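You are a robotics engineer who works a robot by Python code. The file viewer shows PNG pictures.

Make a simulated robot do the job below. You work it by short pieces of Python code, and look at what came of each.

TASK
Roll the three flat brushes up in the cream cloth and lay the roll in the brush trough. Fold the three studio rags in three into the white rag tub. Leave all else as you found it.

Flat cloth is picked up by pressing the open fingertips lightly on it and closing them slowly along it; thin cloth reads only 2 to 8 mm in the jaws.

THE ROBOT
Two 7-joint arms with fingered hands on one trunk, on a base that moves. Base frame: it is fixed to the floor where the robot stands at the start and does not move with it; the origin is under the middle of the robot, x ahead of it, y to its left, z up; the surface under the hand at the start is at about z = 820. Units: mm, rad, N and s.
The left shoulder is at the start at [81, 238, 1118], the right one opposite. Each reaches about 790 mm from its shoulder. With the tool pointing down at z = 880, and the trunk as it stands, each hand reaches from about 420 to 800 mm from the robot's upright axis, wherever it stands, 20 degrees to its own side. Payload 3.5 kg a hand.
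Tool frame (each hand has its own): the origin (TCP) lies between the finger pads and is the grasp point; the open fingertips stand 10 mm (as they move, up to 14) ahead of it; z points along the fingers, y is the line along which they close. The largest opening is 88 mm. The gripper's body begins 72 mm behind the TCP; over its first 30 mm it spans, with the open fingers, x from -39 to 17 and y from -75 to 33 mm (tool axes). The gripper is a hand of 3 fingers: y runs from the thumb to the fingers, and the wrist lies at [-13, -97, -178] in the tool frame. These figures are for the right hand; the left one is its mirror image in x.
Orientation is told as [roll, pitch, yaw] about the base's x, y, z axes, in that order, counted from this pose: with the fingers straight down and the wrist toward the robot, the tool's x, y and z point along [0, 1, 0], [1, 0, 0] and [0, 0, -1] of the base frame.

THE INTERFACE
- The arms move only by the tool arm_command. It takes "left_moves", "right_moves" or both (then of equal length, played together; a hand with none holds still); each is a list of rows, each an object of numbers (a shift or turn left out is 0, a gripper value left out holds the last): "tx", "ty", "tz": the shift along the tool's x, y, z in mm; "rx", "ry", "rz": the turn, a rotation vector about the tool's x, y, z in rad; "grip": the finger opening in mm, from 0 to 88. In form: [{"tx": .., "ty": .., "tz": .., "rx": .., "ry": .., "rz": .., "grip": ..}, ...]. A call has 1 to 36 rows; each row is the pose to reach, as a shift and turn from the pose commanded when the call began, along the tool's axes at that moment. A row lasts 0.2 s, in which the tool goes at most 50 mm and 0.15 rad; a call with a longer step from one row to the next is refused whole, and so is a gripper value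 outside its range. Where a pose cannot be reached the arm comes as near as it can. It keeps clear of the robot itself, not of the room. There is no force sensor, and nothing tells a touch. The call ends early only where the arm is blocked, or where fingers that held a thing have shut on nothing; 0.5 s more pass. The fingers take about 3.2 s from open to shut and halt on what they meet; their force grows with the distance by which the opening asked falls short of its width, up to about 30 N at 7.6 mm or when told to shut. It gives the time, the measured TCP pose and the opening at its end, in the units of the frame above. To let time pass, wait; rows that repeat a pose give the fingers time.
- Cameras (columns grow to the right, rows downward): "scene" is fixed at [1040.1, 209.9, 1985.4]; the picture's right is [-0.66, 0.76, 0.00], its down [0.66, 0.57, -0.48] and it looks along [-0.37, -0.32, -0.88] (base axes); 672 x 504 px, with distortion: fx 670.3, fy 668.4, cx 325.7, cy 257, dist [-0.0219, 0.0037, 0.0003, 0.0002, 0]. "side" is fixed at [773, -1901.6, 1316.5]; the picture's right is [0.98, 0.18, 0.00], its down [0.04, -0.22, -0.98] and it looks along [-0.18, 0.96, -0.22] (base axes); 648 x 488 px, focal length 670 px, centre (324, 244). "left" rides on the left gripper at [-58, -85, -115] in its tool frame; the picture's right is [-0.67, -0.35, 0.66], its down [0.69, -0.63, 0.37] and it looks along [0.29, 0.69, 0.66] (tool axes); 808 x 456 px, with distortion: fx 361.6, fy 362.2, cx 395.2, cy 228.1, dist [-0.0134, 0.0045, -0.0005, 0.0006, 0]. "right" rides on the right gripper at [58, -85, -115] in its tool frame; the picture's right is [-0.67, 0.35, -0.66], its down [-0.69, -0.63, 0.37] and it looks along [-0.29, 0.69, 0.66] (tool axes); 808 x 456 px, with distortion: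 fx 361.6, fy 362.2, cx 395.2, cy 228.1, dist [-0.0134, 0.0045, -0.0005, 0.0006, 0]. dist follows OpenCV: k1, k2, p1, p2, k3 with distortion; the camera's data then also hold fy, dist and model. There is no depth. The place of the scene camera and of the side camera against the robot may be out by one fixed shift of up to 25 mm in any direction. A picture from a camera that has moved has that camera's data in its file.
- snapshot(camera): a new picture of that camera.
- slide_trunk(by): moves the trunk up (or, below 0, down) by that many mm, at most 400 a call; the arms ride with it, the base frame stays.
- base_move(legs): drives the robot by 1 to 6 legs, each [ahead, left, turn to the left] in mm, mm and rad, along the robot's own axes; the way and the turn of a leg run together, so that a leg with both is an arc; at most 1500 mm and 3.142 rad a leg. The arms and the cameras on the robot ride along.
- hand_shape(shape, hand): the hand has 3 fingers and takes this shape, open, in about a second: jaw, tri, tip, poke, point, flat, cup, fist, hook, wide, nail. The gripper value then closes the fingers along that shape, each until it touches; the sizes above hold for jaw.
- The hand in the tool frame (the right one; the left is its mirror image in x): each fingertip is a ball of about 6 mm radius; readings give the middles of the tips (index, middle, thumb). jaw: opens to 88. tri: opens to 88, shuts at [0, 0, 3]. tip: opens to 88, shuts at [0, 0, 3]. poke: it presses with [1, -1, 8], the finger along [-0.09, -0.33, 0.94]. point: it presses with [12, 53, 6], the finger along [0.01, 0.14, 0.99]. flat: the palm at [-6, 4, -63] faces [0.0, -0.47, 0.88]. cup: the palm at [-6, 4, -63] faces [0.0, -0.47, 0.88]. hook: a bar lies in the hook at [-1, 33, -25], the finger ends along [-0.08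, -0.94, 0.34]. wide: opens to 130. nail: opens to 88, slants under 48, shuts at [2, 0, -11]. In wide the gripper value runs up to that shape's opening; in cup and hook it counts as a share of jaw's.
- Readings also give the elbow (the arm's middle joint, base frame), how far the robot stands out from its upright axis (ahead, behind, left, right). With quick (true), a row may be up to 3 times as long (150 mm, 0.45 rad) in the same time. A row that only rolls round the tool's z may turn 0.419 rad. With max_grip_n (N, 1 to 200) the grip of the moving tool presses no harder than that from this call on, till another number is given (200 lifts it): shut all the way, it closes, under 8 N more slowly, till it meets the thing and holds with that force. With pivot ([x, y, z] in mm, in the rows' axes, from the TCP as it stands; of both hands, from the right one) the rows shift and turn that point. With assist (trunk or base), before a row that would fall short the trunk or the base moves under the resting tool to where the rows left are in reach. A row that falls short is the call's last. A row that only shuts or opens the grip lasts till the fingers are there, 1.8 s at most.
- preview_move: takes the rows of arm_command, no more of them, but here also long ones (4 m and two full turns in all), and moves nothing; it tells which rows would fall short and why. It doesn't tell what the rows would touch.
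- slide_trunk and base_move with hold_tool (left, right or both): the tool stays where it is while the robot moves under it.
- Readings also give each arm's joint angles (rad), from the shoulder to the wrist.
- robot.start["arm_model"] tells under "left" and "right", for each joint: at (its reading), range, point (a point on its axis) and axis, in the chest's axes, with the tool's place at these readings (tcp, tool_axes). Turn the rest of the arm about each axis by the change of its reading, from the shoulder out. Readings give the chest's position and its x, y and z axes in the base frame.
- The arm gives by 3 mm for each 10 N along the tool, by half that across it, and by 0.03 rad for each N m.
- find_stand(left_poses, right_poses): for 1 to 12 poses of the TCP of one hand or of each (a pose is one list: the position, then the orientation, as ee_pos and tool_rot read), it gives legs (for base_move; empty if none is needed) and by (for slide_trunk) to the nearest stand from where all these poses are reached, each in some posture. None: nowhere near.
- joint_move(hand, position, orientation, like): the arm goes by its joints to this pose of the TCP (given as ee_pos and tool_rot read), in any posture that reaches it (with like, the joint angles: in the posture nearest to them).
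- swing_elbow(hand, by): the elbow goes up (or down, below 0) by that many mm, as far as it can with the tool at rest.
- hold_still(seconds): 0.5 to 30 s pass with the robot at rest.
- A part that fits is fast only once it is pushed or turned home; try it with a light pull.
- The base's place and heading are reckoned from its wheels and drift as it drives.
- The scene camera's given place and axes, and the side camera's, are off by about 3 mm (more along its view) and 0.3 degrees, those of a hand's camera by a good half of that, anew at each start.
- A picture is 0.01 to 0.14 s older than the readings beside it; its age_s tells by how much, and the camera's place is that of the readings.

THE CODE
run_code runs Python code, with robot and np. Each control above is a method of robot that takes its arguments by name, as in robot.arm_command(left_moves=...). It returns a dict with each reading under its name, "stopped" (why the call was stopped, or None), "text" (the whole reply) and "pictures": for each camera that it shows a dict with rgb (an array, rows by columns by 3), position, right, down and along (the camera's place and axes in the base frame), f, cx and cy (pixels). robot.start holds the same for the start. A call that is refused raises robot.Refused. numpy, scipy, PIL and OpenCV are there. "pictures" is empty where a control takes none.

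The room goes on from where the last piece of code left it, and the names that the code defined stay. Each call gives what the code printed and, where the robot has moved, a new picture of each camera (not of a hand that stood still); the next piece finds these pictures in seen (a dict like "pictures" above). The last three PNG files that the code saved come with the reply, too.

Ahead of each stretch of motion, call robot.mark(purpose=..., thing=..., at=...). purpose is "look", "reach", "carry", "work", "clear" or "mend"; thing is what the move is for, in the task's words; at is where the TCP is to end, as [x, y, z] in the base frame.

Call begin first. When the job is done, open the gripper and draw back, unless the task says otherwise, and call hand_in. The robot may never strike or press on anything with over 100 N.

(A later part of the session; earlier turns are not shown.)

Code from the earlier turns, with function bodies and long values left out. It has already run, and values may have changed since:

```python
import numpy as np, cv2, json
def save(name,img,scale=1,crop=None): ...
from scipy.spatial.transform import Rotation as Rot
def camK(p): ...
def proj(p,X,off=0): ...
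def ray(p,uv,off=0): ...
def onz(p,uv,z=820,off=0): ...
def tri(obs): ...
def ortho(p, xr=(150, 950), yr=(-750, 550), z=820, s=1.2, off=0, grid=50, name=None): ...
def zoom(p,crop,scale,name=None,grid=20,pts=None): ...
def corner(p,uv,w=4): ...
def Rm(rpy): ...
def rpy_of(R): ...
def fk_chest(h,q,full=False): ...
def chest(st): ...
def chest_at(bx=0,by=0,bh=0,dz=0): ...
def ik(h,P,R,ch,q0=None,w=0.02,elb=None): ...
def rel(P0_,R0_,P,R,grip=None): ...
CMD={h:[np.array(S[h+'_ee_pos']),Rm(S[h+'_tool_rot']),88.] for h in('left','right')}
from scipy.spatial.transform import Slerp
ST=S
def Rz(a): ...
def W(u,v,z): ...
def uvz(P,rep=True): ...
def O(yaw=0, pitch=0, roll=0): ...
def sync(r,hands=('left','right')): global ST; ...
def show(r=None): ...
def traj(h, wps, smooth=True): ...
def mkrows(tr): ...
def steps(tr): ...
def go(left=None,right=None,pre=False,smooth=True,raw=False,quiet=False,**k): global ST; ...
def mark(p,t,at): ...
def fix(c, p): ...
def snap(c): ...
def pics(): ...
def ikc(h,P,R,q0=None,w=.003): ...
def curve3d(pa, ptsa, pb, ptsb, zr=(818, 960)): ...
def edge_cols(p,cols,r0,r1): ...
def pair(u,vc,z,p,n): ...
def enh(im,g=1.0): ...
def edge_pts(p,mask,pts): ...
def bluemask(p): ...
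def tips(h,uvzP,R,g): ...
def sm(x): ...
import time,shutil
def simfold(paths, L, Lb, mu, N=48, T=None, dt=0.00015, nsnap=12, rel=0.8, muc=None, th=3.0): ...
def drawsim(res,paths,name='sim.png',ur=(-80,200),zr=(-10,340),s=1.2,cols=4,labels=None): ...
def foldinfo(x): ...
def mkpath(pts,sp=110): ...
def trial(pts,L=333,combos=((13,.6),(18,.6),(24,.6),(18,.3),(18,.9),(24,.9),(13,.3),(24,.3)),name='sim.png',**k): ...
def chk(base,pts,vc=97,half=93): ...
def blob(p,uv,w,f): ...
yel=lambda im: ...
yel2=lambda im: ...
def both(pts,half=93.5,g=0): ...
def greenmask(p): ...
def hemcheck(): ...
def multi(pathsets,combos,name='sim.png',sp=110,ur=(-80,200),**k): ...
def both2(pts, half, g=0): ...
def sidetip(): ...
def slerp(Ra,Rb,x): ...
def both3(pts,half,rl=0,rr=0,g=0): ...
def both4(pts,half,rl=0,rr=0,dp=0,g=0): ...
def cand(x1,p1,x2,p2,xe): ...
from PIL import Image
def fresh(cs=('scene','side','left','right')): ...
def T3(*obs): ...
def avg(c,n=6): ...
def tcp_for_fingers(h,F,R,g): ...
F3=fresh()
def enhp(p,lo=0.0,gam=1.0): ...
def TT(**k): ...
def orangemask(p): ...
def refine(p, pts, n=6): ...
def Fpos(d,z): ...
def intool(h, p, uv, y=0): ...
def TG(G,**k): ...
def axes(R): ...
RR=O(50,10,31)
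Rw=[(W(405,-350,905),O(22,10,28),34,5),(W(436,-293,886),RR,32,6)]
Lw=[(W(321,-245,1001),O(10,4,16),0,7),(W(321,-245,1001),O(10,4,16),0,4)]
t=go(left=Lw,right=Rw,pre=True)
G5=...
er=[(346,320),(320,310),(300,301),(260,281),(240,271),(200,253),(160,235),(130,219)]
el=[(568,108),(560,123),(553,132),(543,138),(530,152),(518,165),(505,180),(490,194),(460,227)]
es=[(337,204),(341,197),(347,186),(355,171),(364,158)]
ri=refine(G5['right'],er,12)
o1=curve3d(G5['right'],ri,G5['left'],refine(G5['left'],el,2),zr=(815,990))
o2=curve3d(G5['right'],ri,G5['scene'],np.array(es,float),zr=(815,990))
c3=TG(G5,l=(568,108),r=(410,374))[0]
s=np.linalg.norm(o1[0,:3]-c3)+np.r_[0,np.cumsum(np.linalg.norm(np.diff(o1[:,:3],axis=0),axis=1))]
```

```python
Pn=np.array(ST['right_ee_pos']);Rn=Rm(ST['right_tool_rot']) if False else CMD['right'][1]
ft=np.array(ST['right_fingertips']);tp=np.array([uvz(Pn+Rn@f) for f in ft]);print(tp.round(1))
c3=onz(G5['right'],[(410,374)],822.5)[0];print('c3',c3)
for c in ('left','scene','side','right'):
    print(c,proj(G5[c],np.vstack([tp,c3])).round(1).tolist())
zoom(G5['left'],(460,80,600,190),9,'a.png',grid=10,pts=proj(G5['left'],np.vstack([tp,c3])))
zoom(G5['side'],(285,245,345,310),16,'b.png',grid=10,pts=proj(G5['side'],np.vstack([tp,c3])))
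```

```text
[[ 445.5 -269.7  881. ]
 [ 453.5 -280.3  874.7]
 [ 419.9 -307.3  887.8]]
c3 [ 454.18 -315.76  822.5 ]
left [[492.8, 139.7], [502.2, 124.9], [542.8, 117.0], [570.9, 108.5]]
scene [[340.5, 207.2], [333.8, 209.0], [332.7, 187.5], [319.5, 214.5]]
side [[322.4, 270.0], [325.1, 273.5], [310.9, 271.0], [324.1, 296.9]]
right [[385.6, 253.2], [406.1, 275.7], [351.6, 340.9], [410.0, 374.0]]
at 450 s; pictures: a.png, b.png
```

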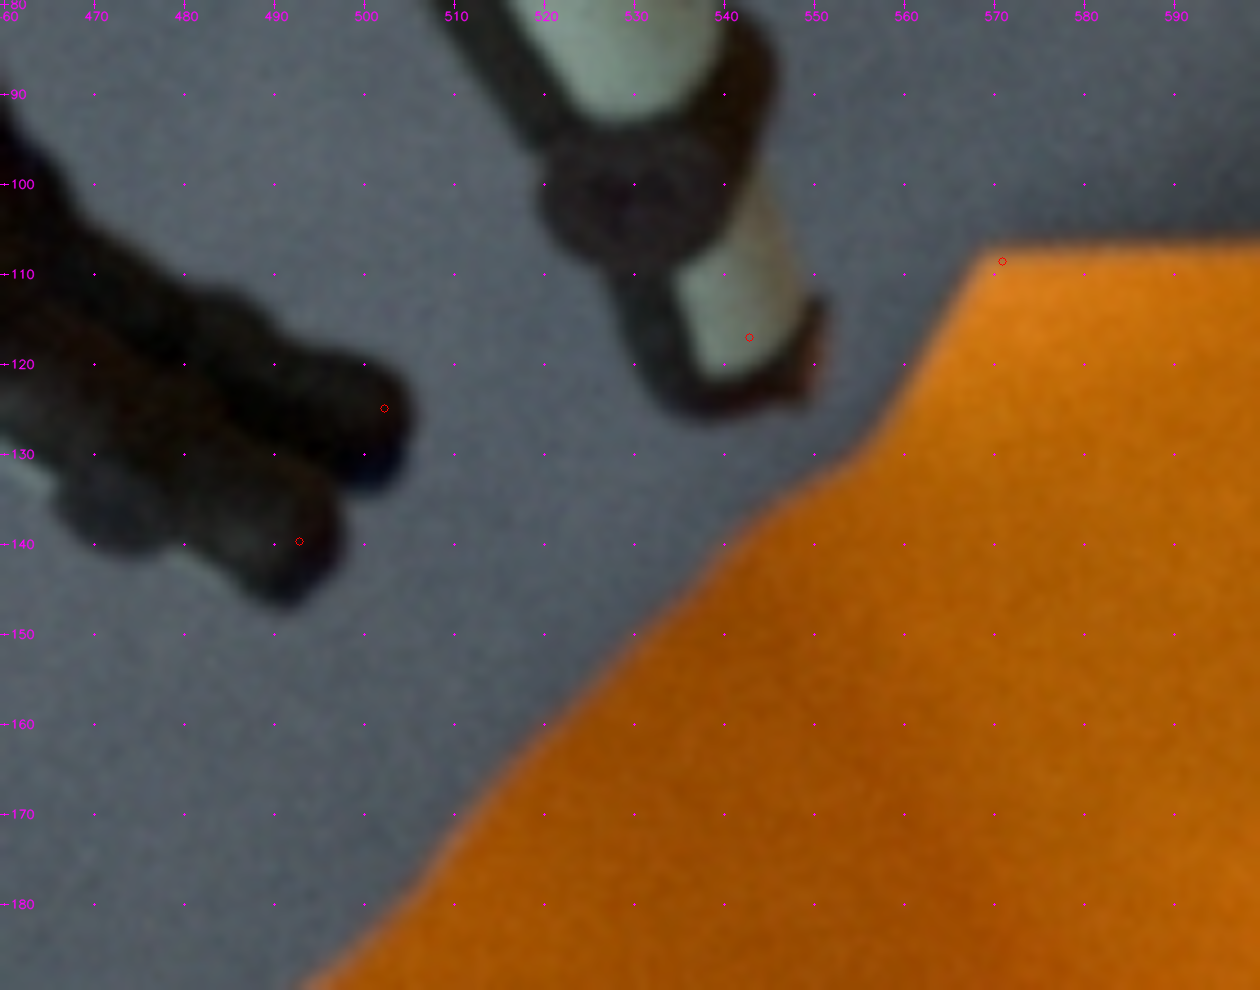

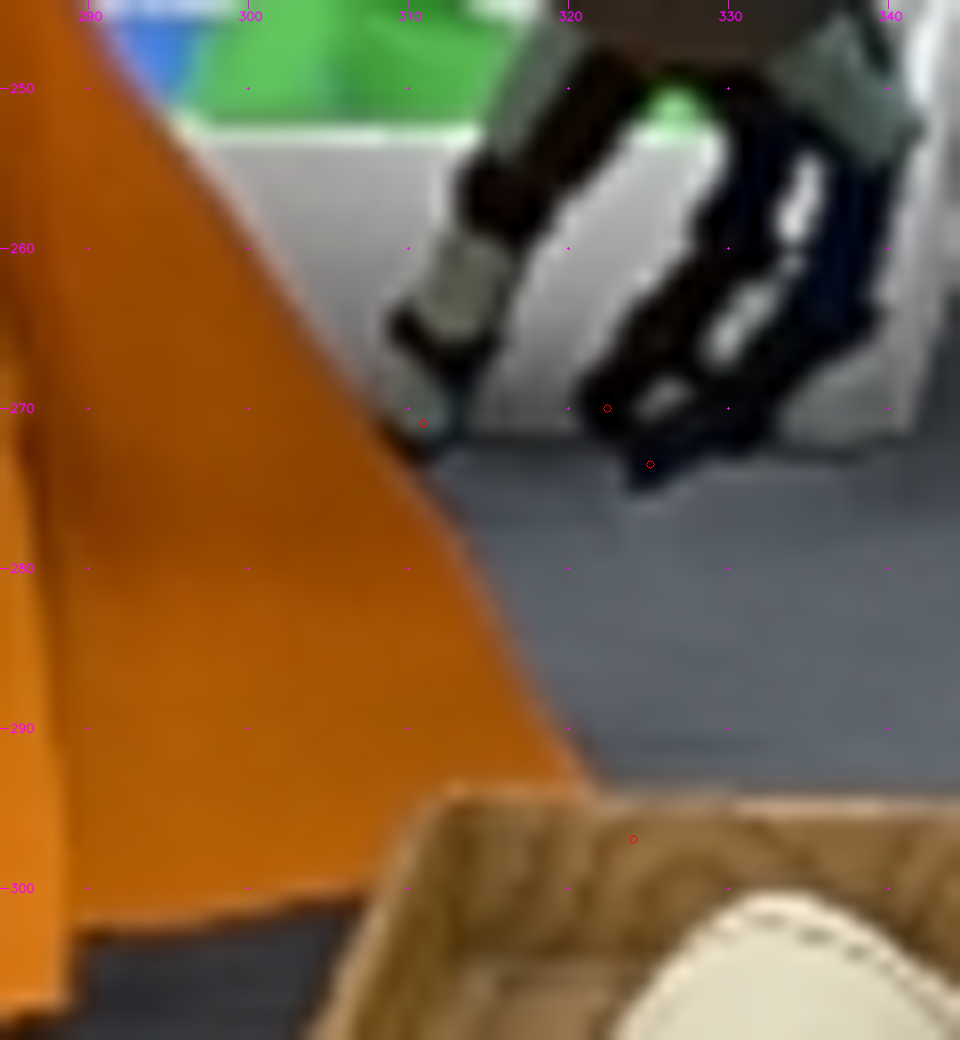

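```python
li=refine(G5['left'],el,5)+[2.8,0]
sd2=np.array([(324.1,296.9),(321.3,293.2),(319,290),(316.5,285),(314,280),(311,275),(307.5,270),(304,265),(300.5,260),(296,253.5)])
o3=curve3d(G5['left'],li,G5['side'],sd2,zr=(815,990))
s=np.r_[0,np.cumsum(np.linalg.norm(np.diff(o3[:,:3],axis=0),axis=1))]
print(np.c_[s,o3].round(1)[:22])
o1=curve3d(G5['right'],ri,G5['left'],refine(G5['left'],el,2)+[2.8,0],zr=(815,990));print(o1[:5].round(1))
o4=curve3d(G5['right'],ri,G5['side'],sd2,zr=(815,990));print(o4[:5].round(1))
```

```text
[[   0.   446.7 -317.2  832.5    0.2]
 [   4.2  447.1 -313.5  830.5    0.1]
 [   7.8  446.  -310.1  830.5    0.2]
 [  11.7  445.9 -306.5  829.     0.2]
 [  15.7  445.7 -302.8  827.5    0.2]
 [  23.2  441.5 -299.9  833.     0. ]
 [  33.4  436.3 -297.9  841.5    0. ]
 [  43.8  431.3 -296.1  850.5    0. ]
 [  51.6  427.6 -293.9  857.     0. ]
 [  57.   425.  -291.3  861.     0. ]
 [  62.2  422.1 -288.7  864.5    0. ]
 [  72.5  416.6 -287.2  873.     0. ]
 [  87.1  408.3 -287.   885.     0. ]
 [  99.9  401.  -286.6  895.5    0. ]
 [ 112.6  393.8 -286.5  906.     0. ]
 [ 125.9  386.4 -286.8  917.     0. ]
 [ 132.8  382.4 -285.7  922.5    0. ]
 [ 138.6  379.  -284.4  927.     0. ]
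 [ 141.5  378.9 -281.5  926.5    0.2]
 [ 144.5  378.8 -278.5  926.     0.3]
 [ 147.4  378.7 -275.6  926.     0.6]
 [ 150.4  378.8 -272.7  926.     0.9]]
[[ 422.4 -291.1  864.5    0.1]
 [ 417.6 -289.6  871.     0.2]
 [ 412.7 -289.3  878.5    0. ]
 [ 408.4 -288.7  885.     0.1]
 [ 404.5 -287.9  890.5    0. ]]
[[ 422.2 -291.6  866.     0. ]
 [ 417.3 -290.5  873.5    0. ]
 [ 412.6 -289.9  880.     0. ]
 [ 408.4 -289.1  886.     0. ]
 [ 404.5 -288.1  891.     0. ]]
at 450 s; pictures: none, as the robot has not moved
```

```python
RR=O(56,7,33);Pf=np.array([420.3,-296.3,842.3])
print(tips('right',Pf,RR,30).round(1),tips('right',Pf,RR,0).round(1))
Rw=[(W(428,-295,862),O(54,8,32),32,3),(W(*Pf),RR,30,3),(W(*Pf),RR,0,8),(W(*Pf),RR,0,2)]
t=go(right=Rw,pre=True);print(t)
if 'short' not in t:
    mark('reach','orange rag (grip the right corner)',W(*Pf))
    go(right=Rw,max_grip_n=11)
    G6=fresh()
    zoom(G6['right'],(230,170,500,420),5,'a.png',grid=20)
    zoom(G6['left'],(440,40,660,240),6,'b.png',grid=20)
```

```text
[[ 427.4 -275.3  839.9]
 [ 435.9 -282.3  831.1]
 [ 406.6 -313.2  842. ]] [[ 419.1 -287.7  841.7]
 [ 427.5 -294.7  832.9]
 [ 414.9 -300.9  840.2]]
{'right': (16, 8.9, 0.026)}
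every row is in reach
every row is in reach
right fingertips at the last pose, as now bent (base frame): [[451.0, -242.0, 839.0], [461.0, -249.0, 832.0], [433.0, -284.0, 842.0]]
t 455.0 stopped None
left uvz [ 320.85 -243.21 1000.3 ] rpy [15.99  3.9   9.91] w 2.8 err [-0.3   1.77 -0.7 ] elb [ 192.  -27. 1279.] q [2.124, 0.684, -1.703, 1.866, 1.99, -1.852, 2.276]
right uvz [ 420.21 -294.22  842.1 ] rpy [32.89  7.22 55.8 ] w 3.9 err [-0.27  2.06 -0.2 ] elb [ 193. -521. 1024.] q [1.286, 0.25, -0.602, 0.639, 1.974, -1.595, 0.07]
at 456 s; pictures: scene, right, side, a.png, b.png
```

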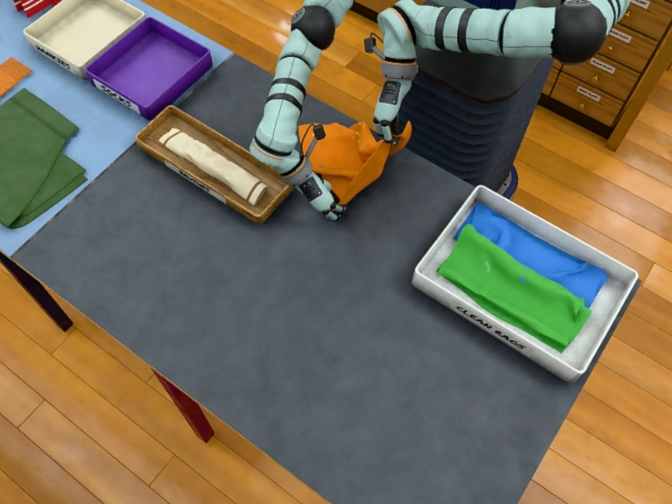

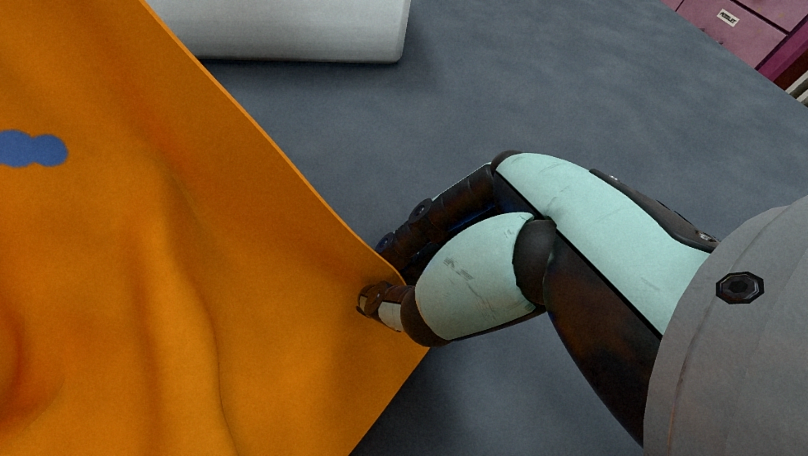

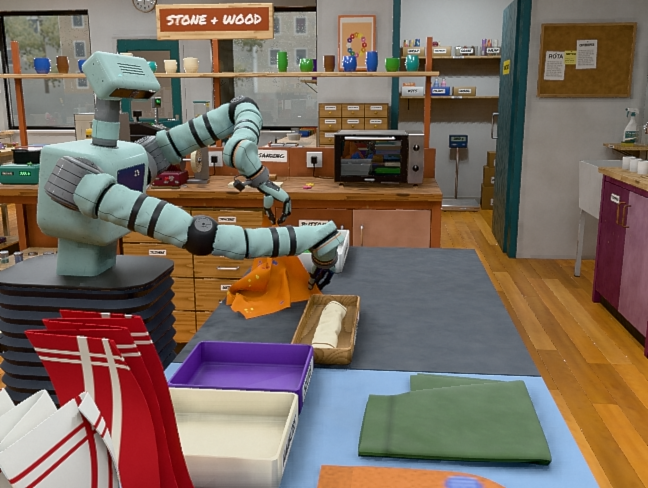

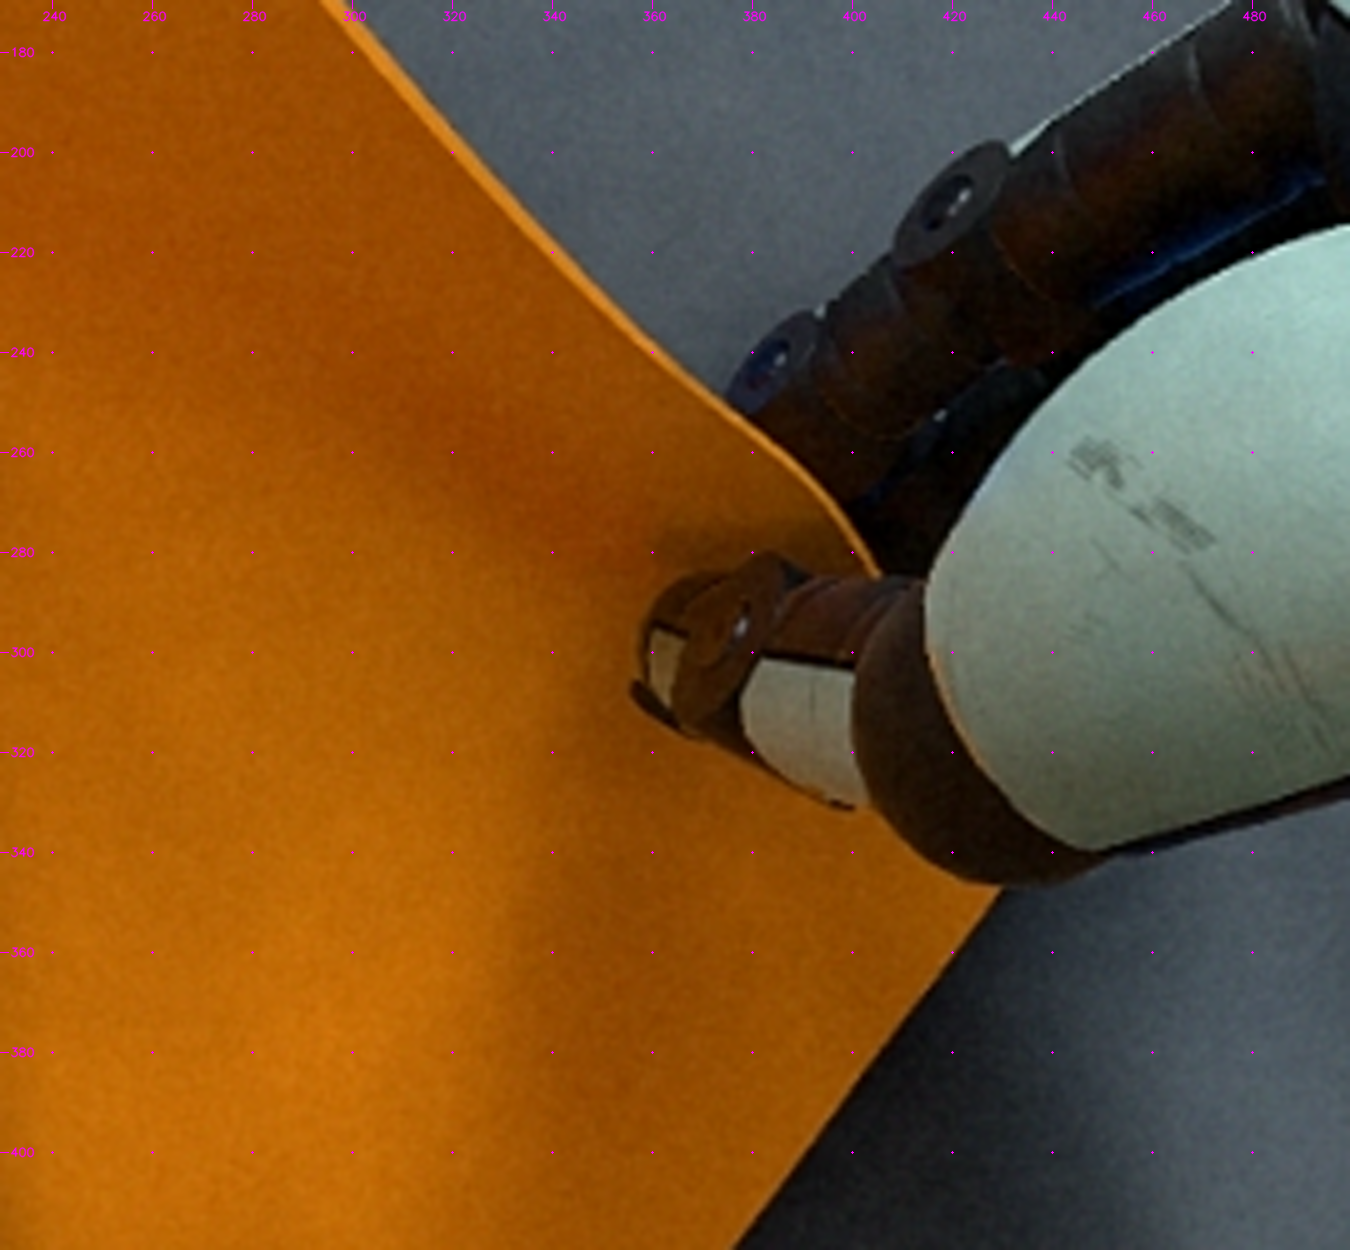

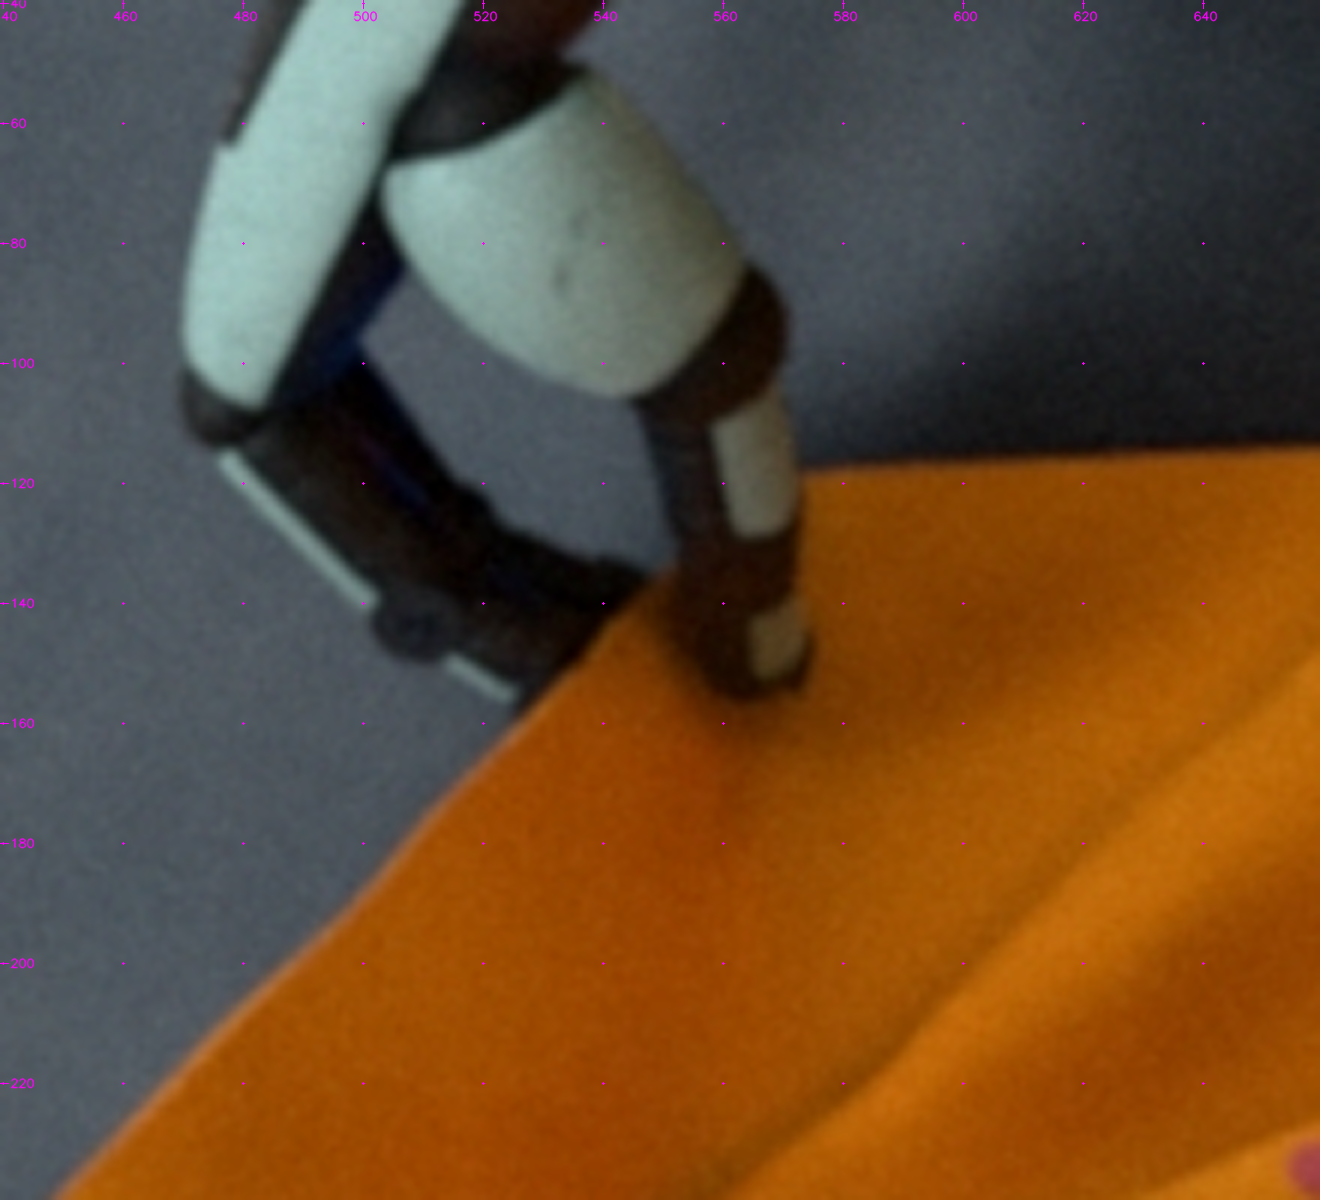

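```python
L0=np.array(uvz(CMD['left'][0]));R0_=np.array(uvz(CMD['right'][0]));print(L0,R0_,np.linalg.norm(L0-R0_))
c0=(L0+R0_)/2;d0=(L0-R0_);D0_=np.linalg.norm(d0);d0/=D0_;d1=np.array([0,1.,0])
def sstep(x): x=np.clip(x,0,1); return x*x*(3-2*x)
def vsl(a,b,t):
    om=np.arccos(a@b); return (np.sin((1-t)*om)*a+np.sin(t*om)*b)/np.sin(om)
def rsl(A,B,t): return Slerp([0,1],Rot.from_matrix([A,B]))([t]).as_matrix()[0]
RL0,RR0=CMD['left'][1],CMD['right'][1]
N=27;Lw=[];Rw=[];ho=96
for i in range(1,N+1):
    a=sstep(i/16);b=sstep(i/N)
    c=c0+np.array([8*b,-18*a,0]);c[2]=c0[2]+60*a+(1243-c0[2]-60)*b
    d=vsl(d0,d1,a);hh=D0_/2+(ho-D0_/2)*a-2*np.sin(np.pi*a)
    Lw.append((W(*(c+hh*d)),rsl(RL0,O(0,-4,4),a),0,1));Rw.append((W(*(c-hh*d)),rsl(RR0,O(0,-4,-4),a),0,1))
print([uvz(w[0]).round().tolist() for w in Lw[::4]]);print([uvz(w[0]).round().tolist() for w in Rw[::4]])
print(go(left=Lw,right=Rw,pre=True,smooth=False))
```

```text
[ 321. -245. 1001.] [ 420.3 -296.3  842.3] 194.10788237472488
[[321.0, -244.0, 1002.0], [329.0, -223.0, 1027.0], [347.0, -200.0, 1066.0], [368.0, -192.0, 1109.0], [376.0, -193.0, 1162.0], [378.0, -193.0, 1210.0], [379.0, -193.0, 1239.0]]
[[420.0, -298.0, 844.0], [414.0, -326.0, 891.0], [398.0, -363.0, 984.0], [381.0, -382.0, 1090.0], [376.0, -385.0, 1162.0], [378.0, -385.0, 1210.0], [379.0, -385.0, 1239.0]]
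{'left': (27, 13.8, 0.029), 'right': (27, 28.3, 0.108)}
every row is in reach
every row is in reach
left fingertips at the last pose, as now bent (base frame): [[402.0, -168.0, 1240.0], [400.0, -155.0, 1242.0], [391.0, -165.0, 1241.0]]
right fingertips at the last pose, as now bent (base frame): [[418.0, -350.0, 1240.0], [417.0, -365.0, 1242.0], [407.0, -356.0, 1241.0]]
at 460 s; pictures: scene, side
```

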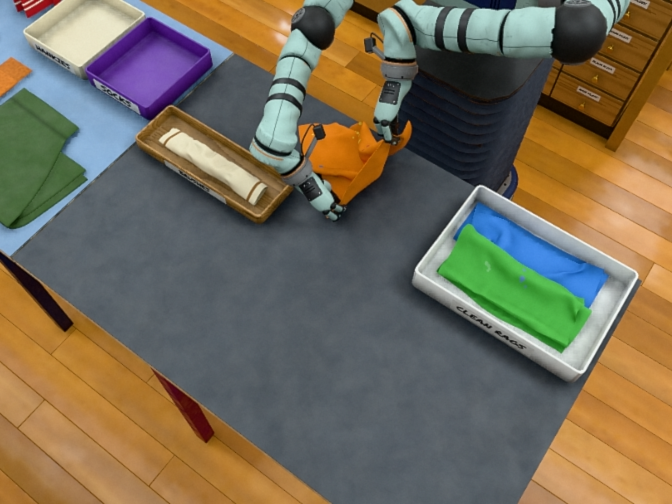

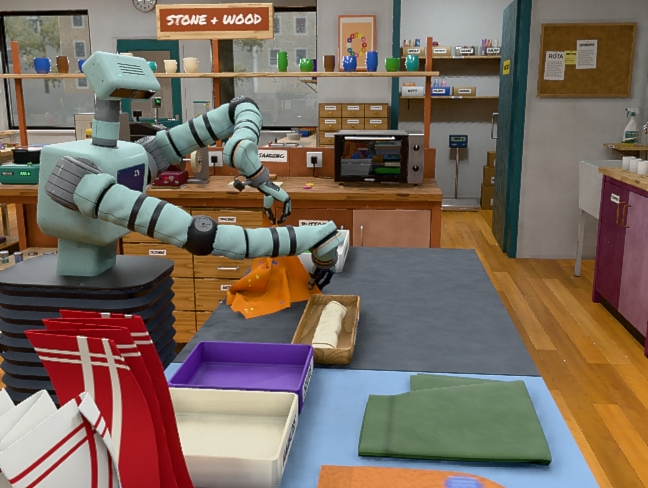

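```python
mark('carry','orange rag (hang it by its short edge)',W(379,-289,1243))
go(left=Lw,right=Rw,smooth=False)
time.sleep(2.0)
G7=fresh()
zoom(G7['scene'],(200,20,480,260),4.5,'c.png',grid=20)
zoom(G7['side'],(210,100,390,320),5.5,'b.png',grid=20)
```

```text
t 465.2 stopped None
left uvz [ 378.89 -190.19 1242.4 ] rpy [ 3.9  -4.01  0.11] w 2.8 err [ 0.04  2.48 -0.6 ] elb [ 133.   53. 1335.] q [2.3, 1.011, -1.41, 1.59, 2.122, -1.857, 1.662]
right uvz [ 378.15 -382.27 1242.5 ] rpy [-4.13 -3.9   0.11] w 3.0 err [-0.69  2.33 -0.5 ] elb [ 172. -618. 1279.] q [2.032, 0.843, -0.967, 1.538, 2.082, -2.255, 1.831]
at 468 s; pictures: scene, right, left, side, c.png, b.png
```

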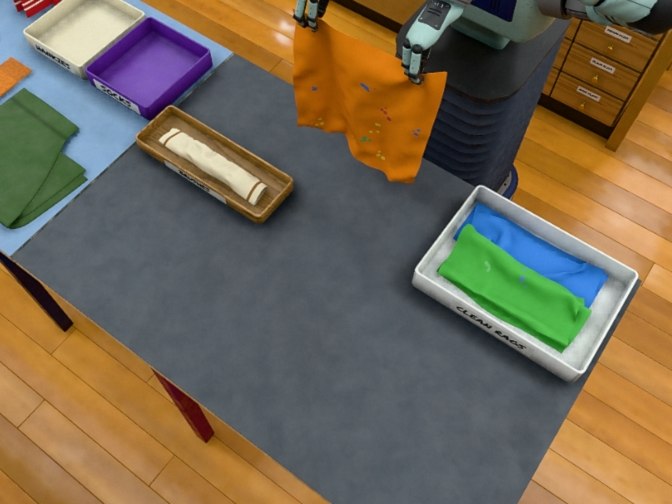

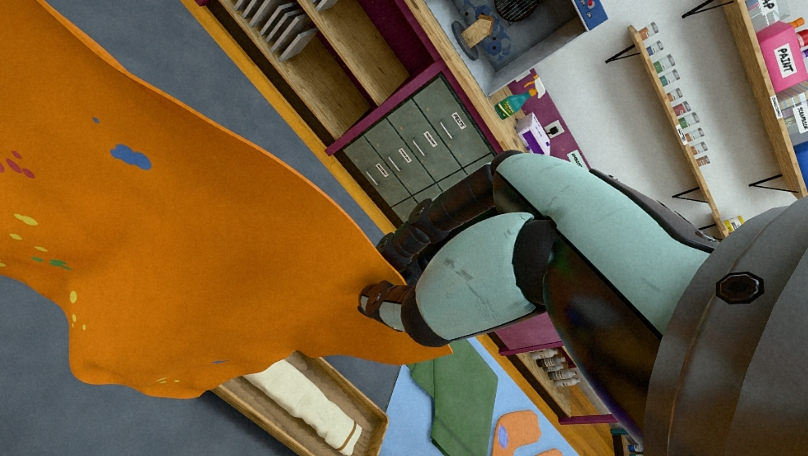

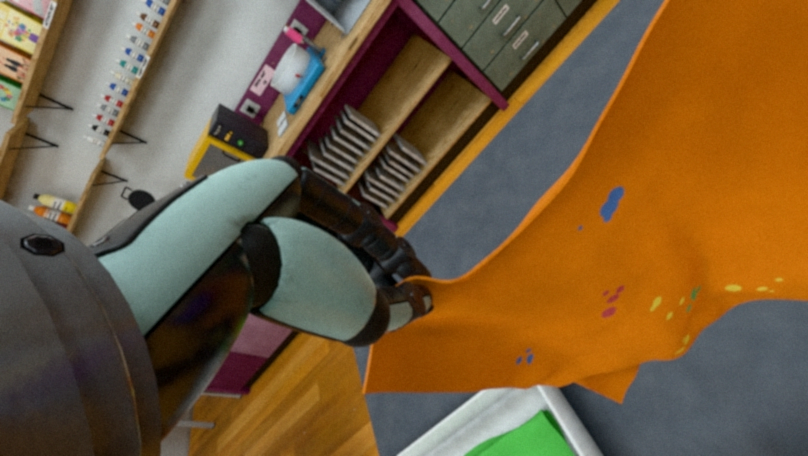

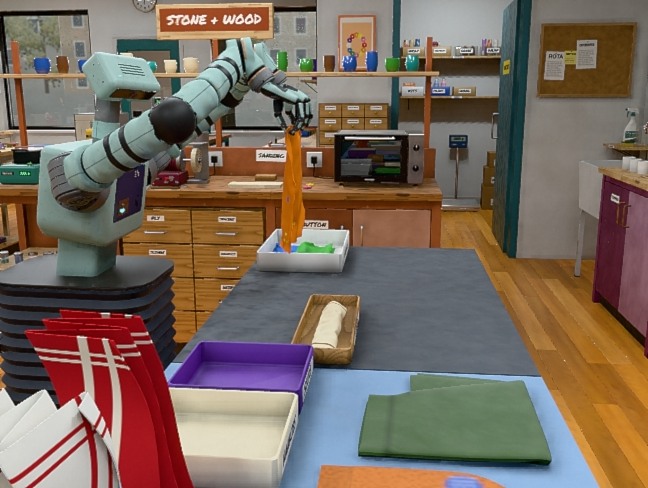

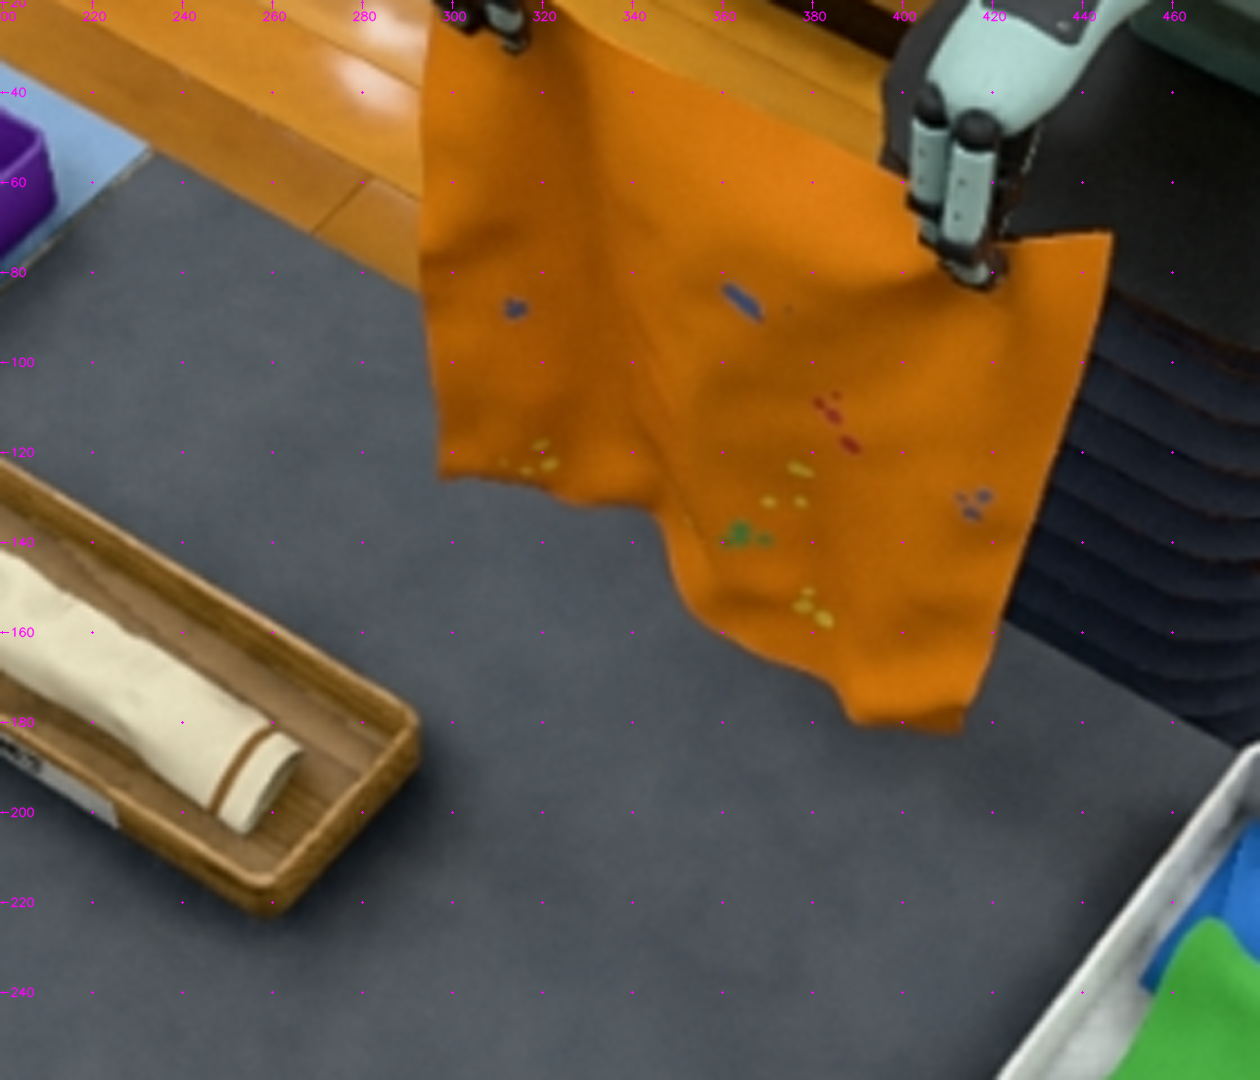

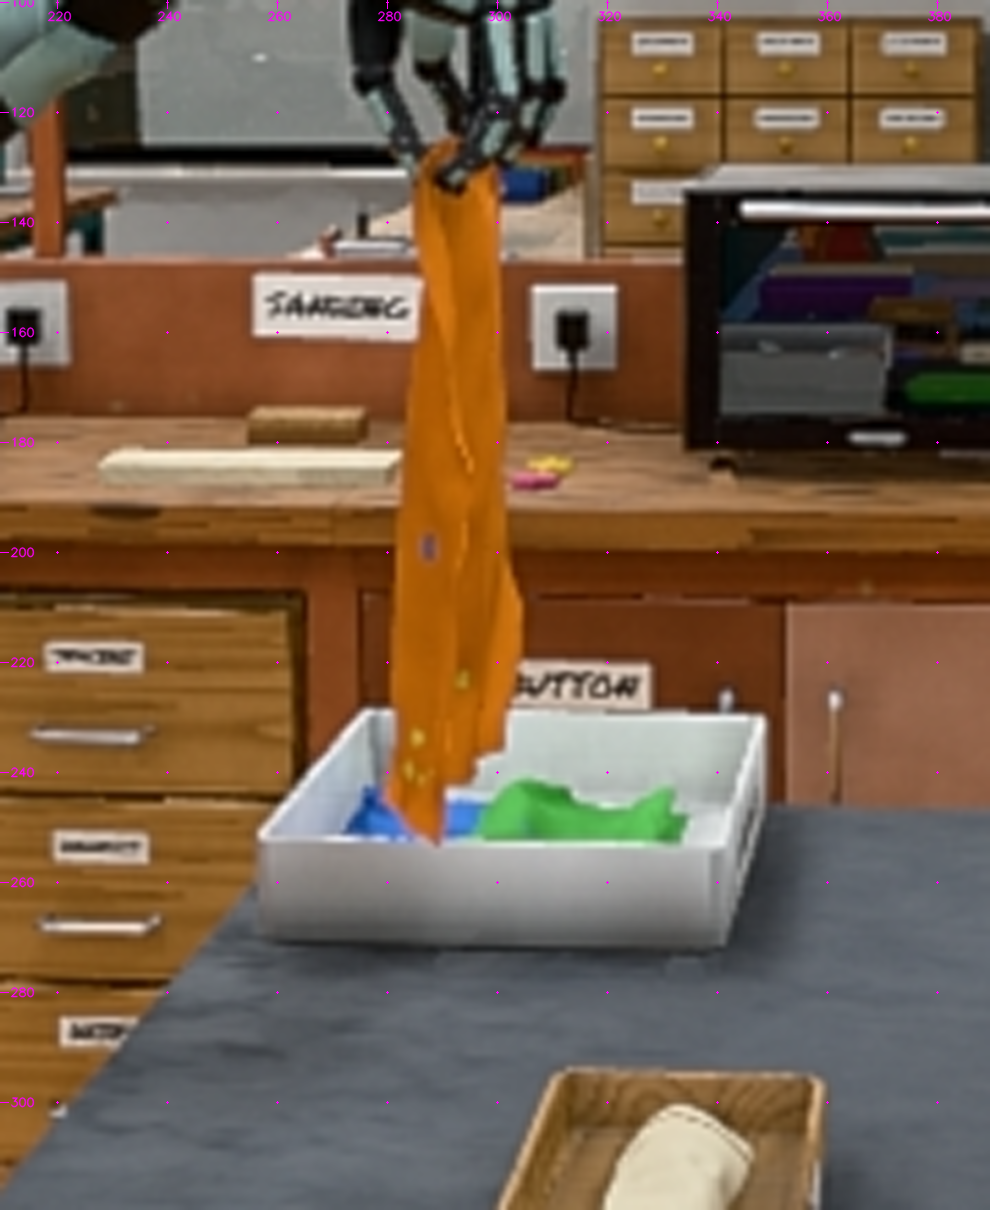

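```python
G7={c:avg(c,3) for c in ('left','right','scene','side')}
zoom(G7['left'],(330,200,730,456),3.3,'a.png',grid=20)
zoom(G7['right'],(0,200,480,440),2.8,'b.png',grid=20)
cBR=TG(G7,s=(297,126),d=(289,253));cBL=TG(G7,s=(413,182.5),l=(622,403));cBL2=TG(G7,s=(413,182.5),d=(300.5,236))
cTL=TG(G7,s=(446.5,71),l=(363,393));cTR=TG(G7,r=(452,351),s=(297,15))
print(cBR,cBL,cBL2,cTL,cTR)
Image.fromarray(G7['scene']['rgb'][0:200,270:470]).resize((1200,1200),Image.LANCZOS).save('c.png')
```

```text
(array([ 382.4, -421.9,  961. ]), array([0.8, 0.8])) (array([ 365.8, -165.4,  961.9]), array([3.4, 3.4])) (array([ 367.6, -164. ,  952.2]), array([8.5, 8.5])) (array([ 354.3, -151.7, 1249.2]), array([3.9, 3.9])) (array([ 378.4, -417.6, 1246.6]), array([9., 9.]))
at 468 s; pictures: a.png, b.png, c.png
```

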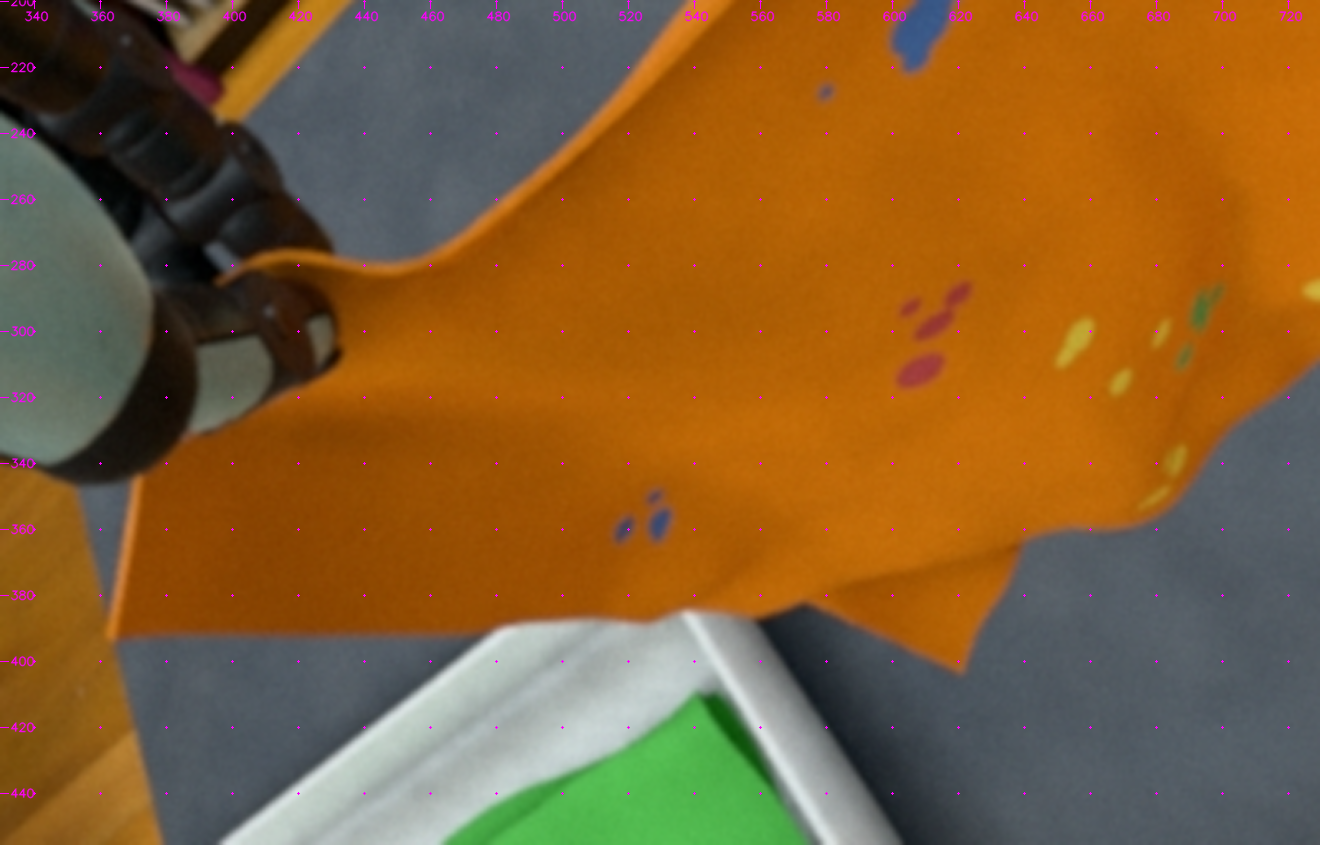

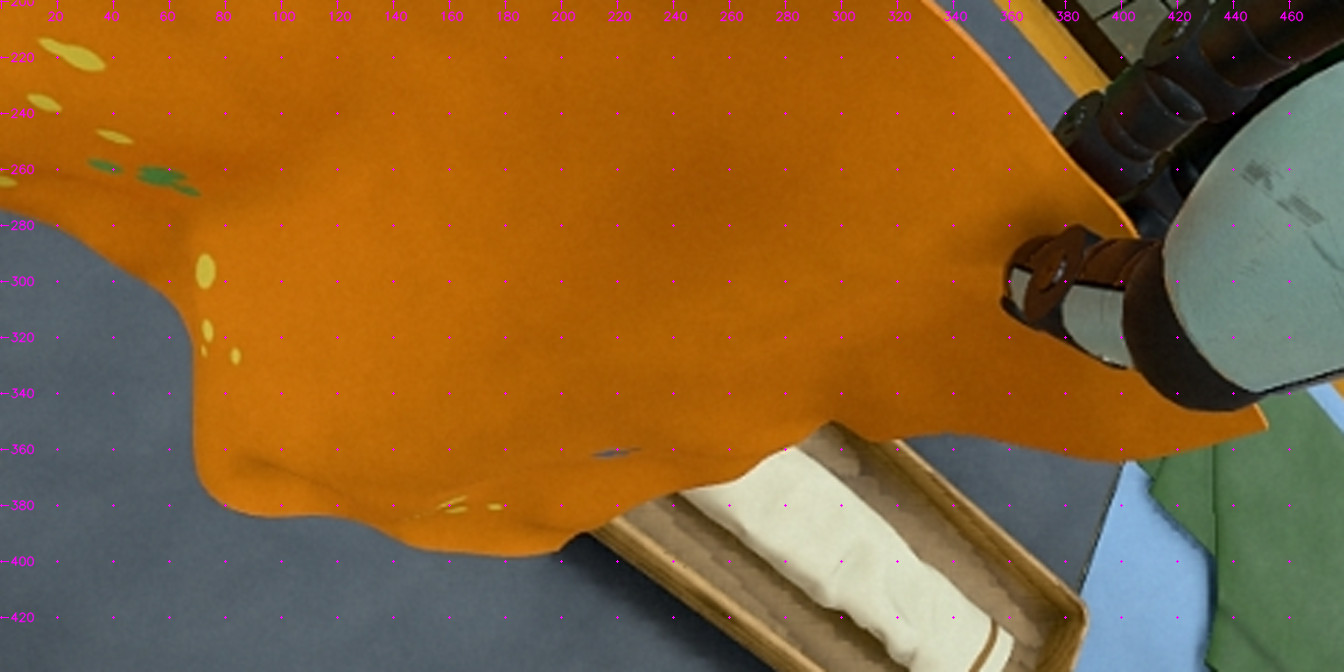

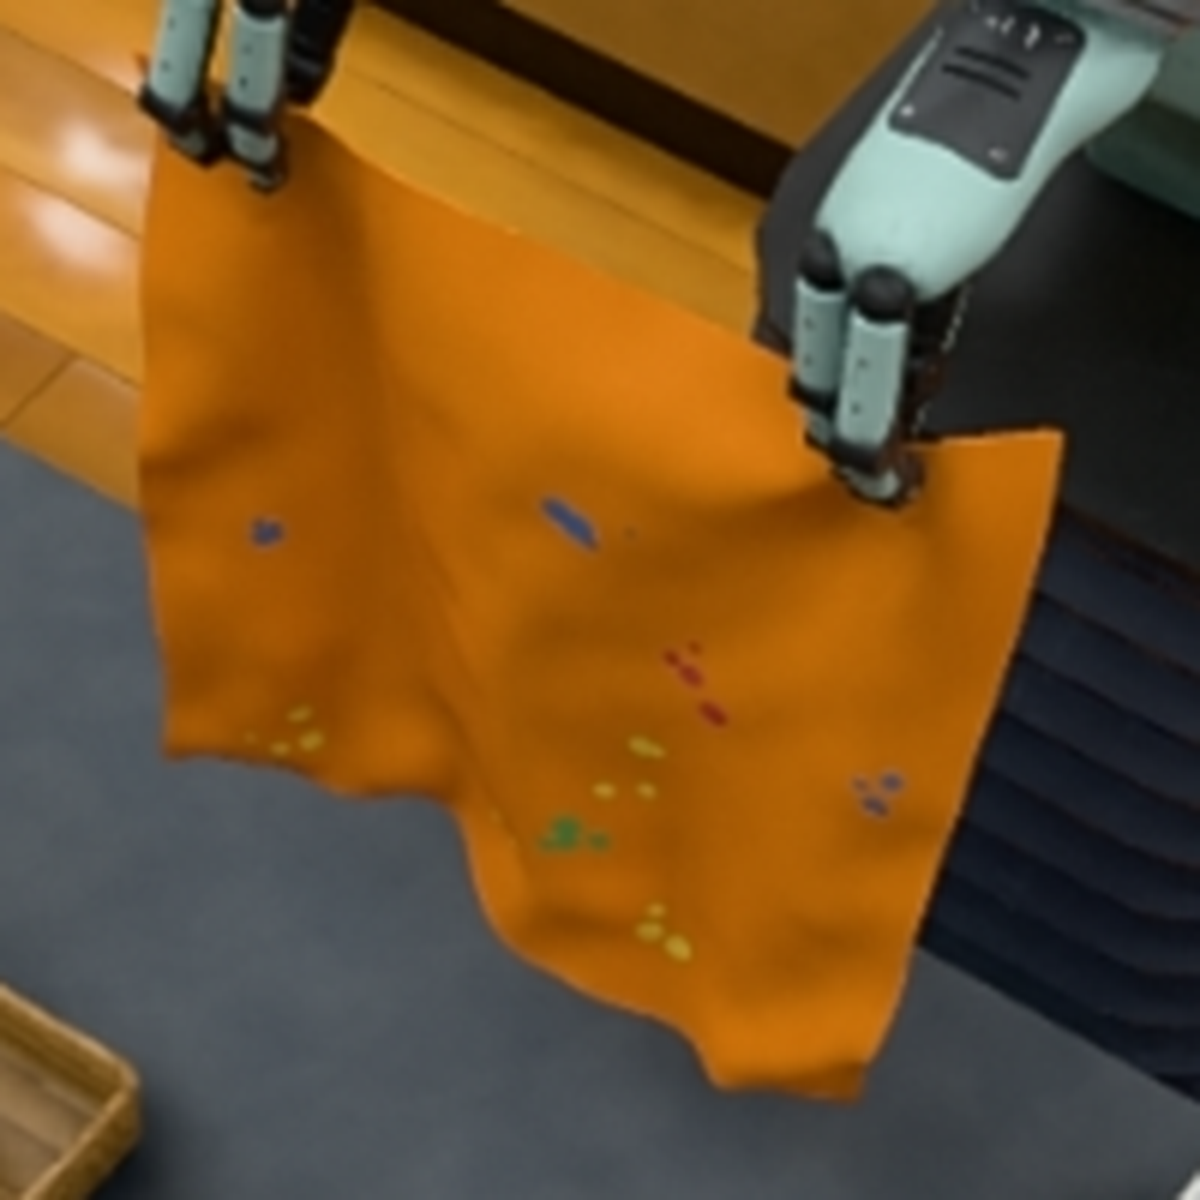

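```python
def onv(p,uv,v):
    out=[]
    for q in uv:
        a=onz(p,[q],900)[0];b=onz(p,[q],800)[0];t=(v-a[1])/(b[1]-a[1]);out.append(a+t*(b-a))
    return np.array(out)
sp=[(275.5,243),(281,243.5),(284,245),(290,245.3),(297,245.5),(300,243.5),(305,241),(312,242),(315,245),(320,246.5),(326,246),(329,243),(332,243),(335,248)]
print((onv(F3['side'],sp,222)-[0,0,824]).round()[:,[0,2]].tolist())
zoom(F3['right'],(0,0,400,420),3,'a.png',grid=20)
zoom(F3['left'],(390,0,808,456),2.8,'b.png',grid=20)
```

```text
[[238.0, 15.0], [257.0, 14.0], [267.0, 9.0], [287.0, 8.0], [311.0, 8.0], [321.0, 15.0], [338.0, 24.0], [361.0, 21.0], [371.0, 11.0], [388.0, 6.0], [408.0, 8.0], [418.0, 19.0], [428.0, 19.0], [438.0, 2.0]]
at 468 s; pictures: a.png, b.png
```

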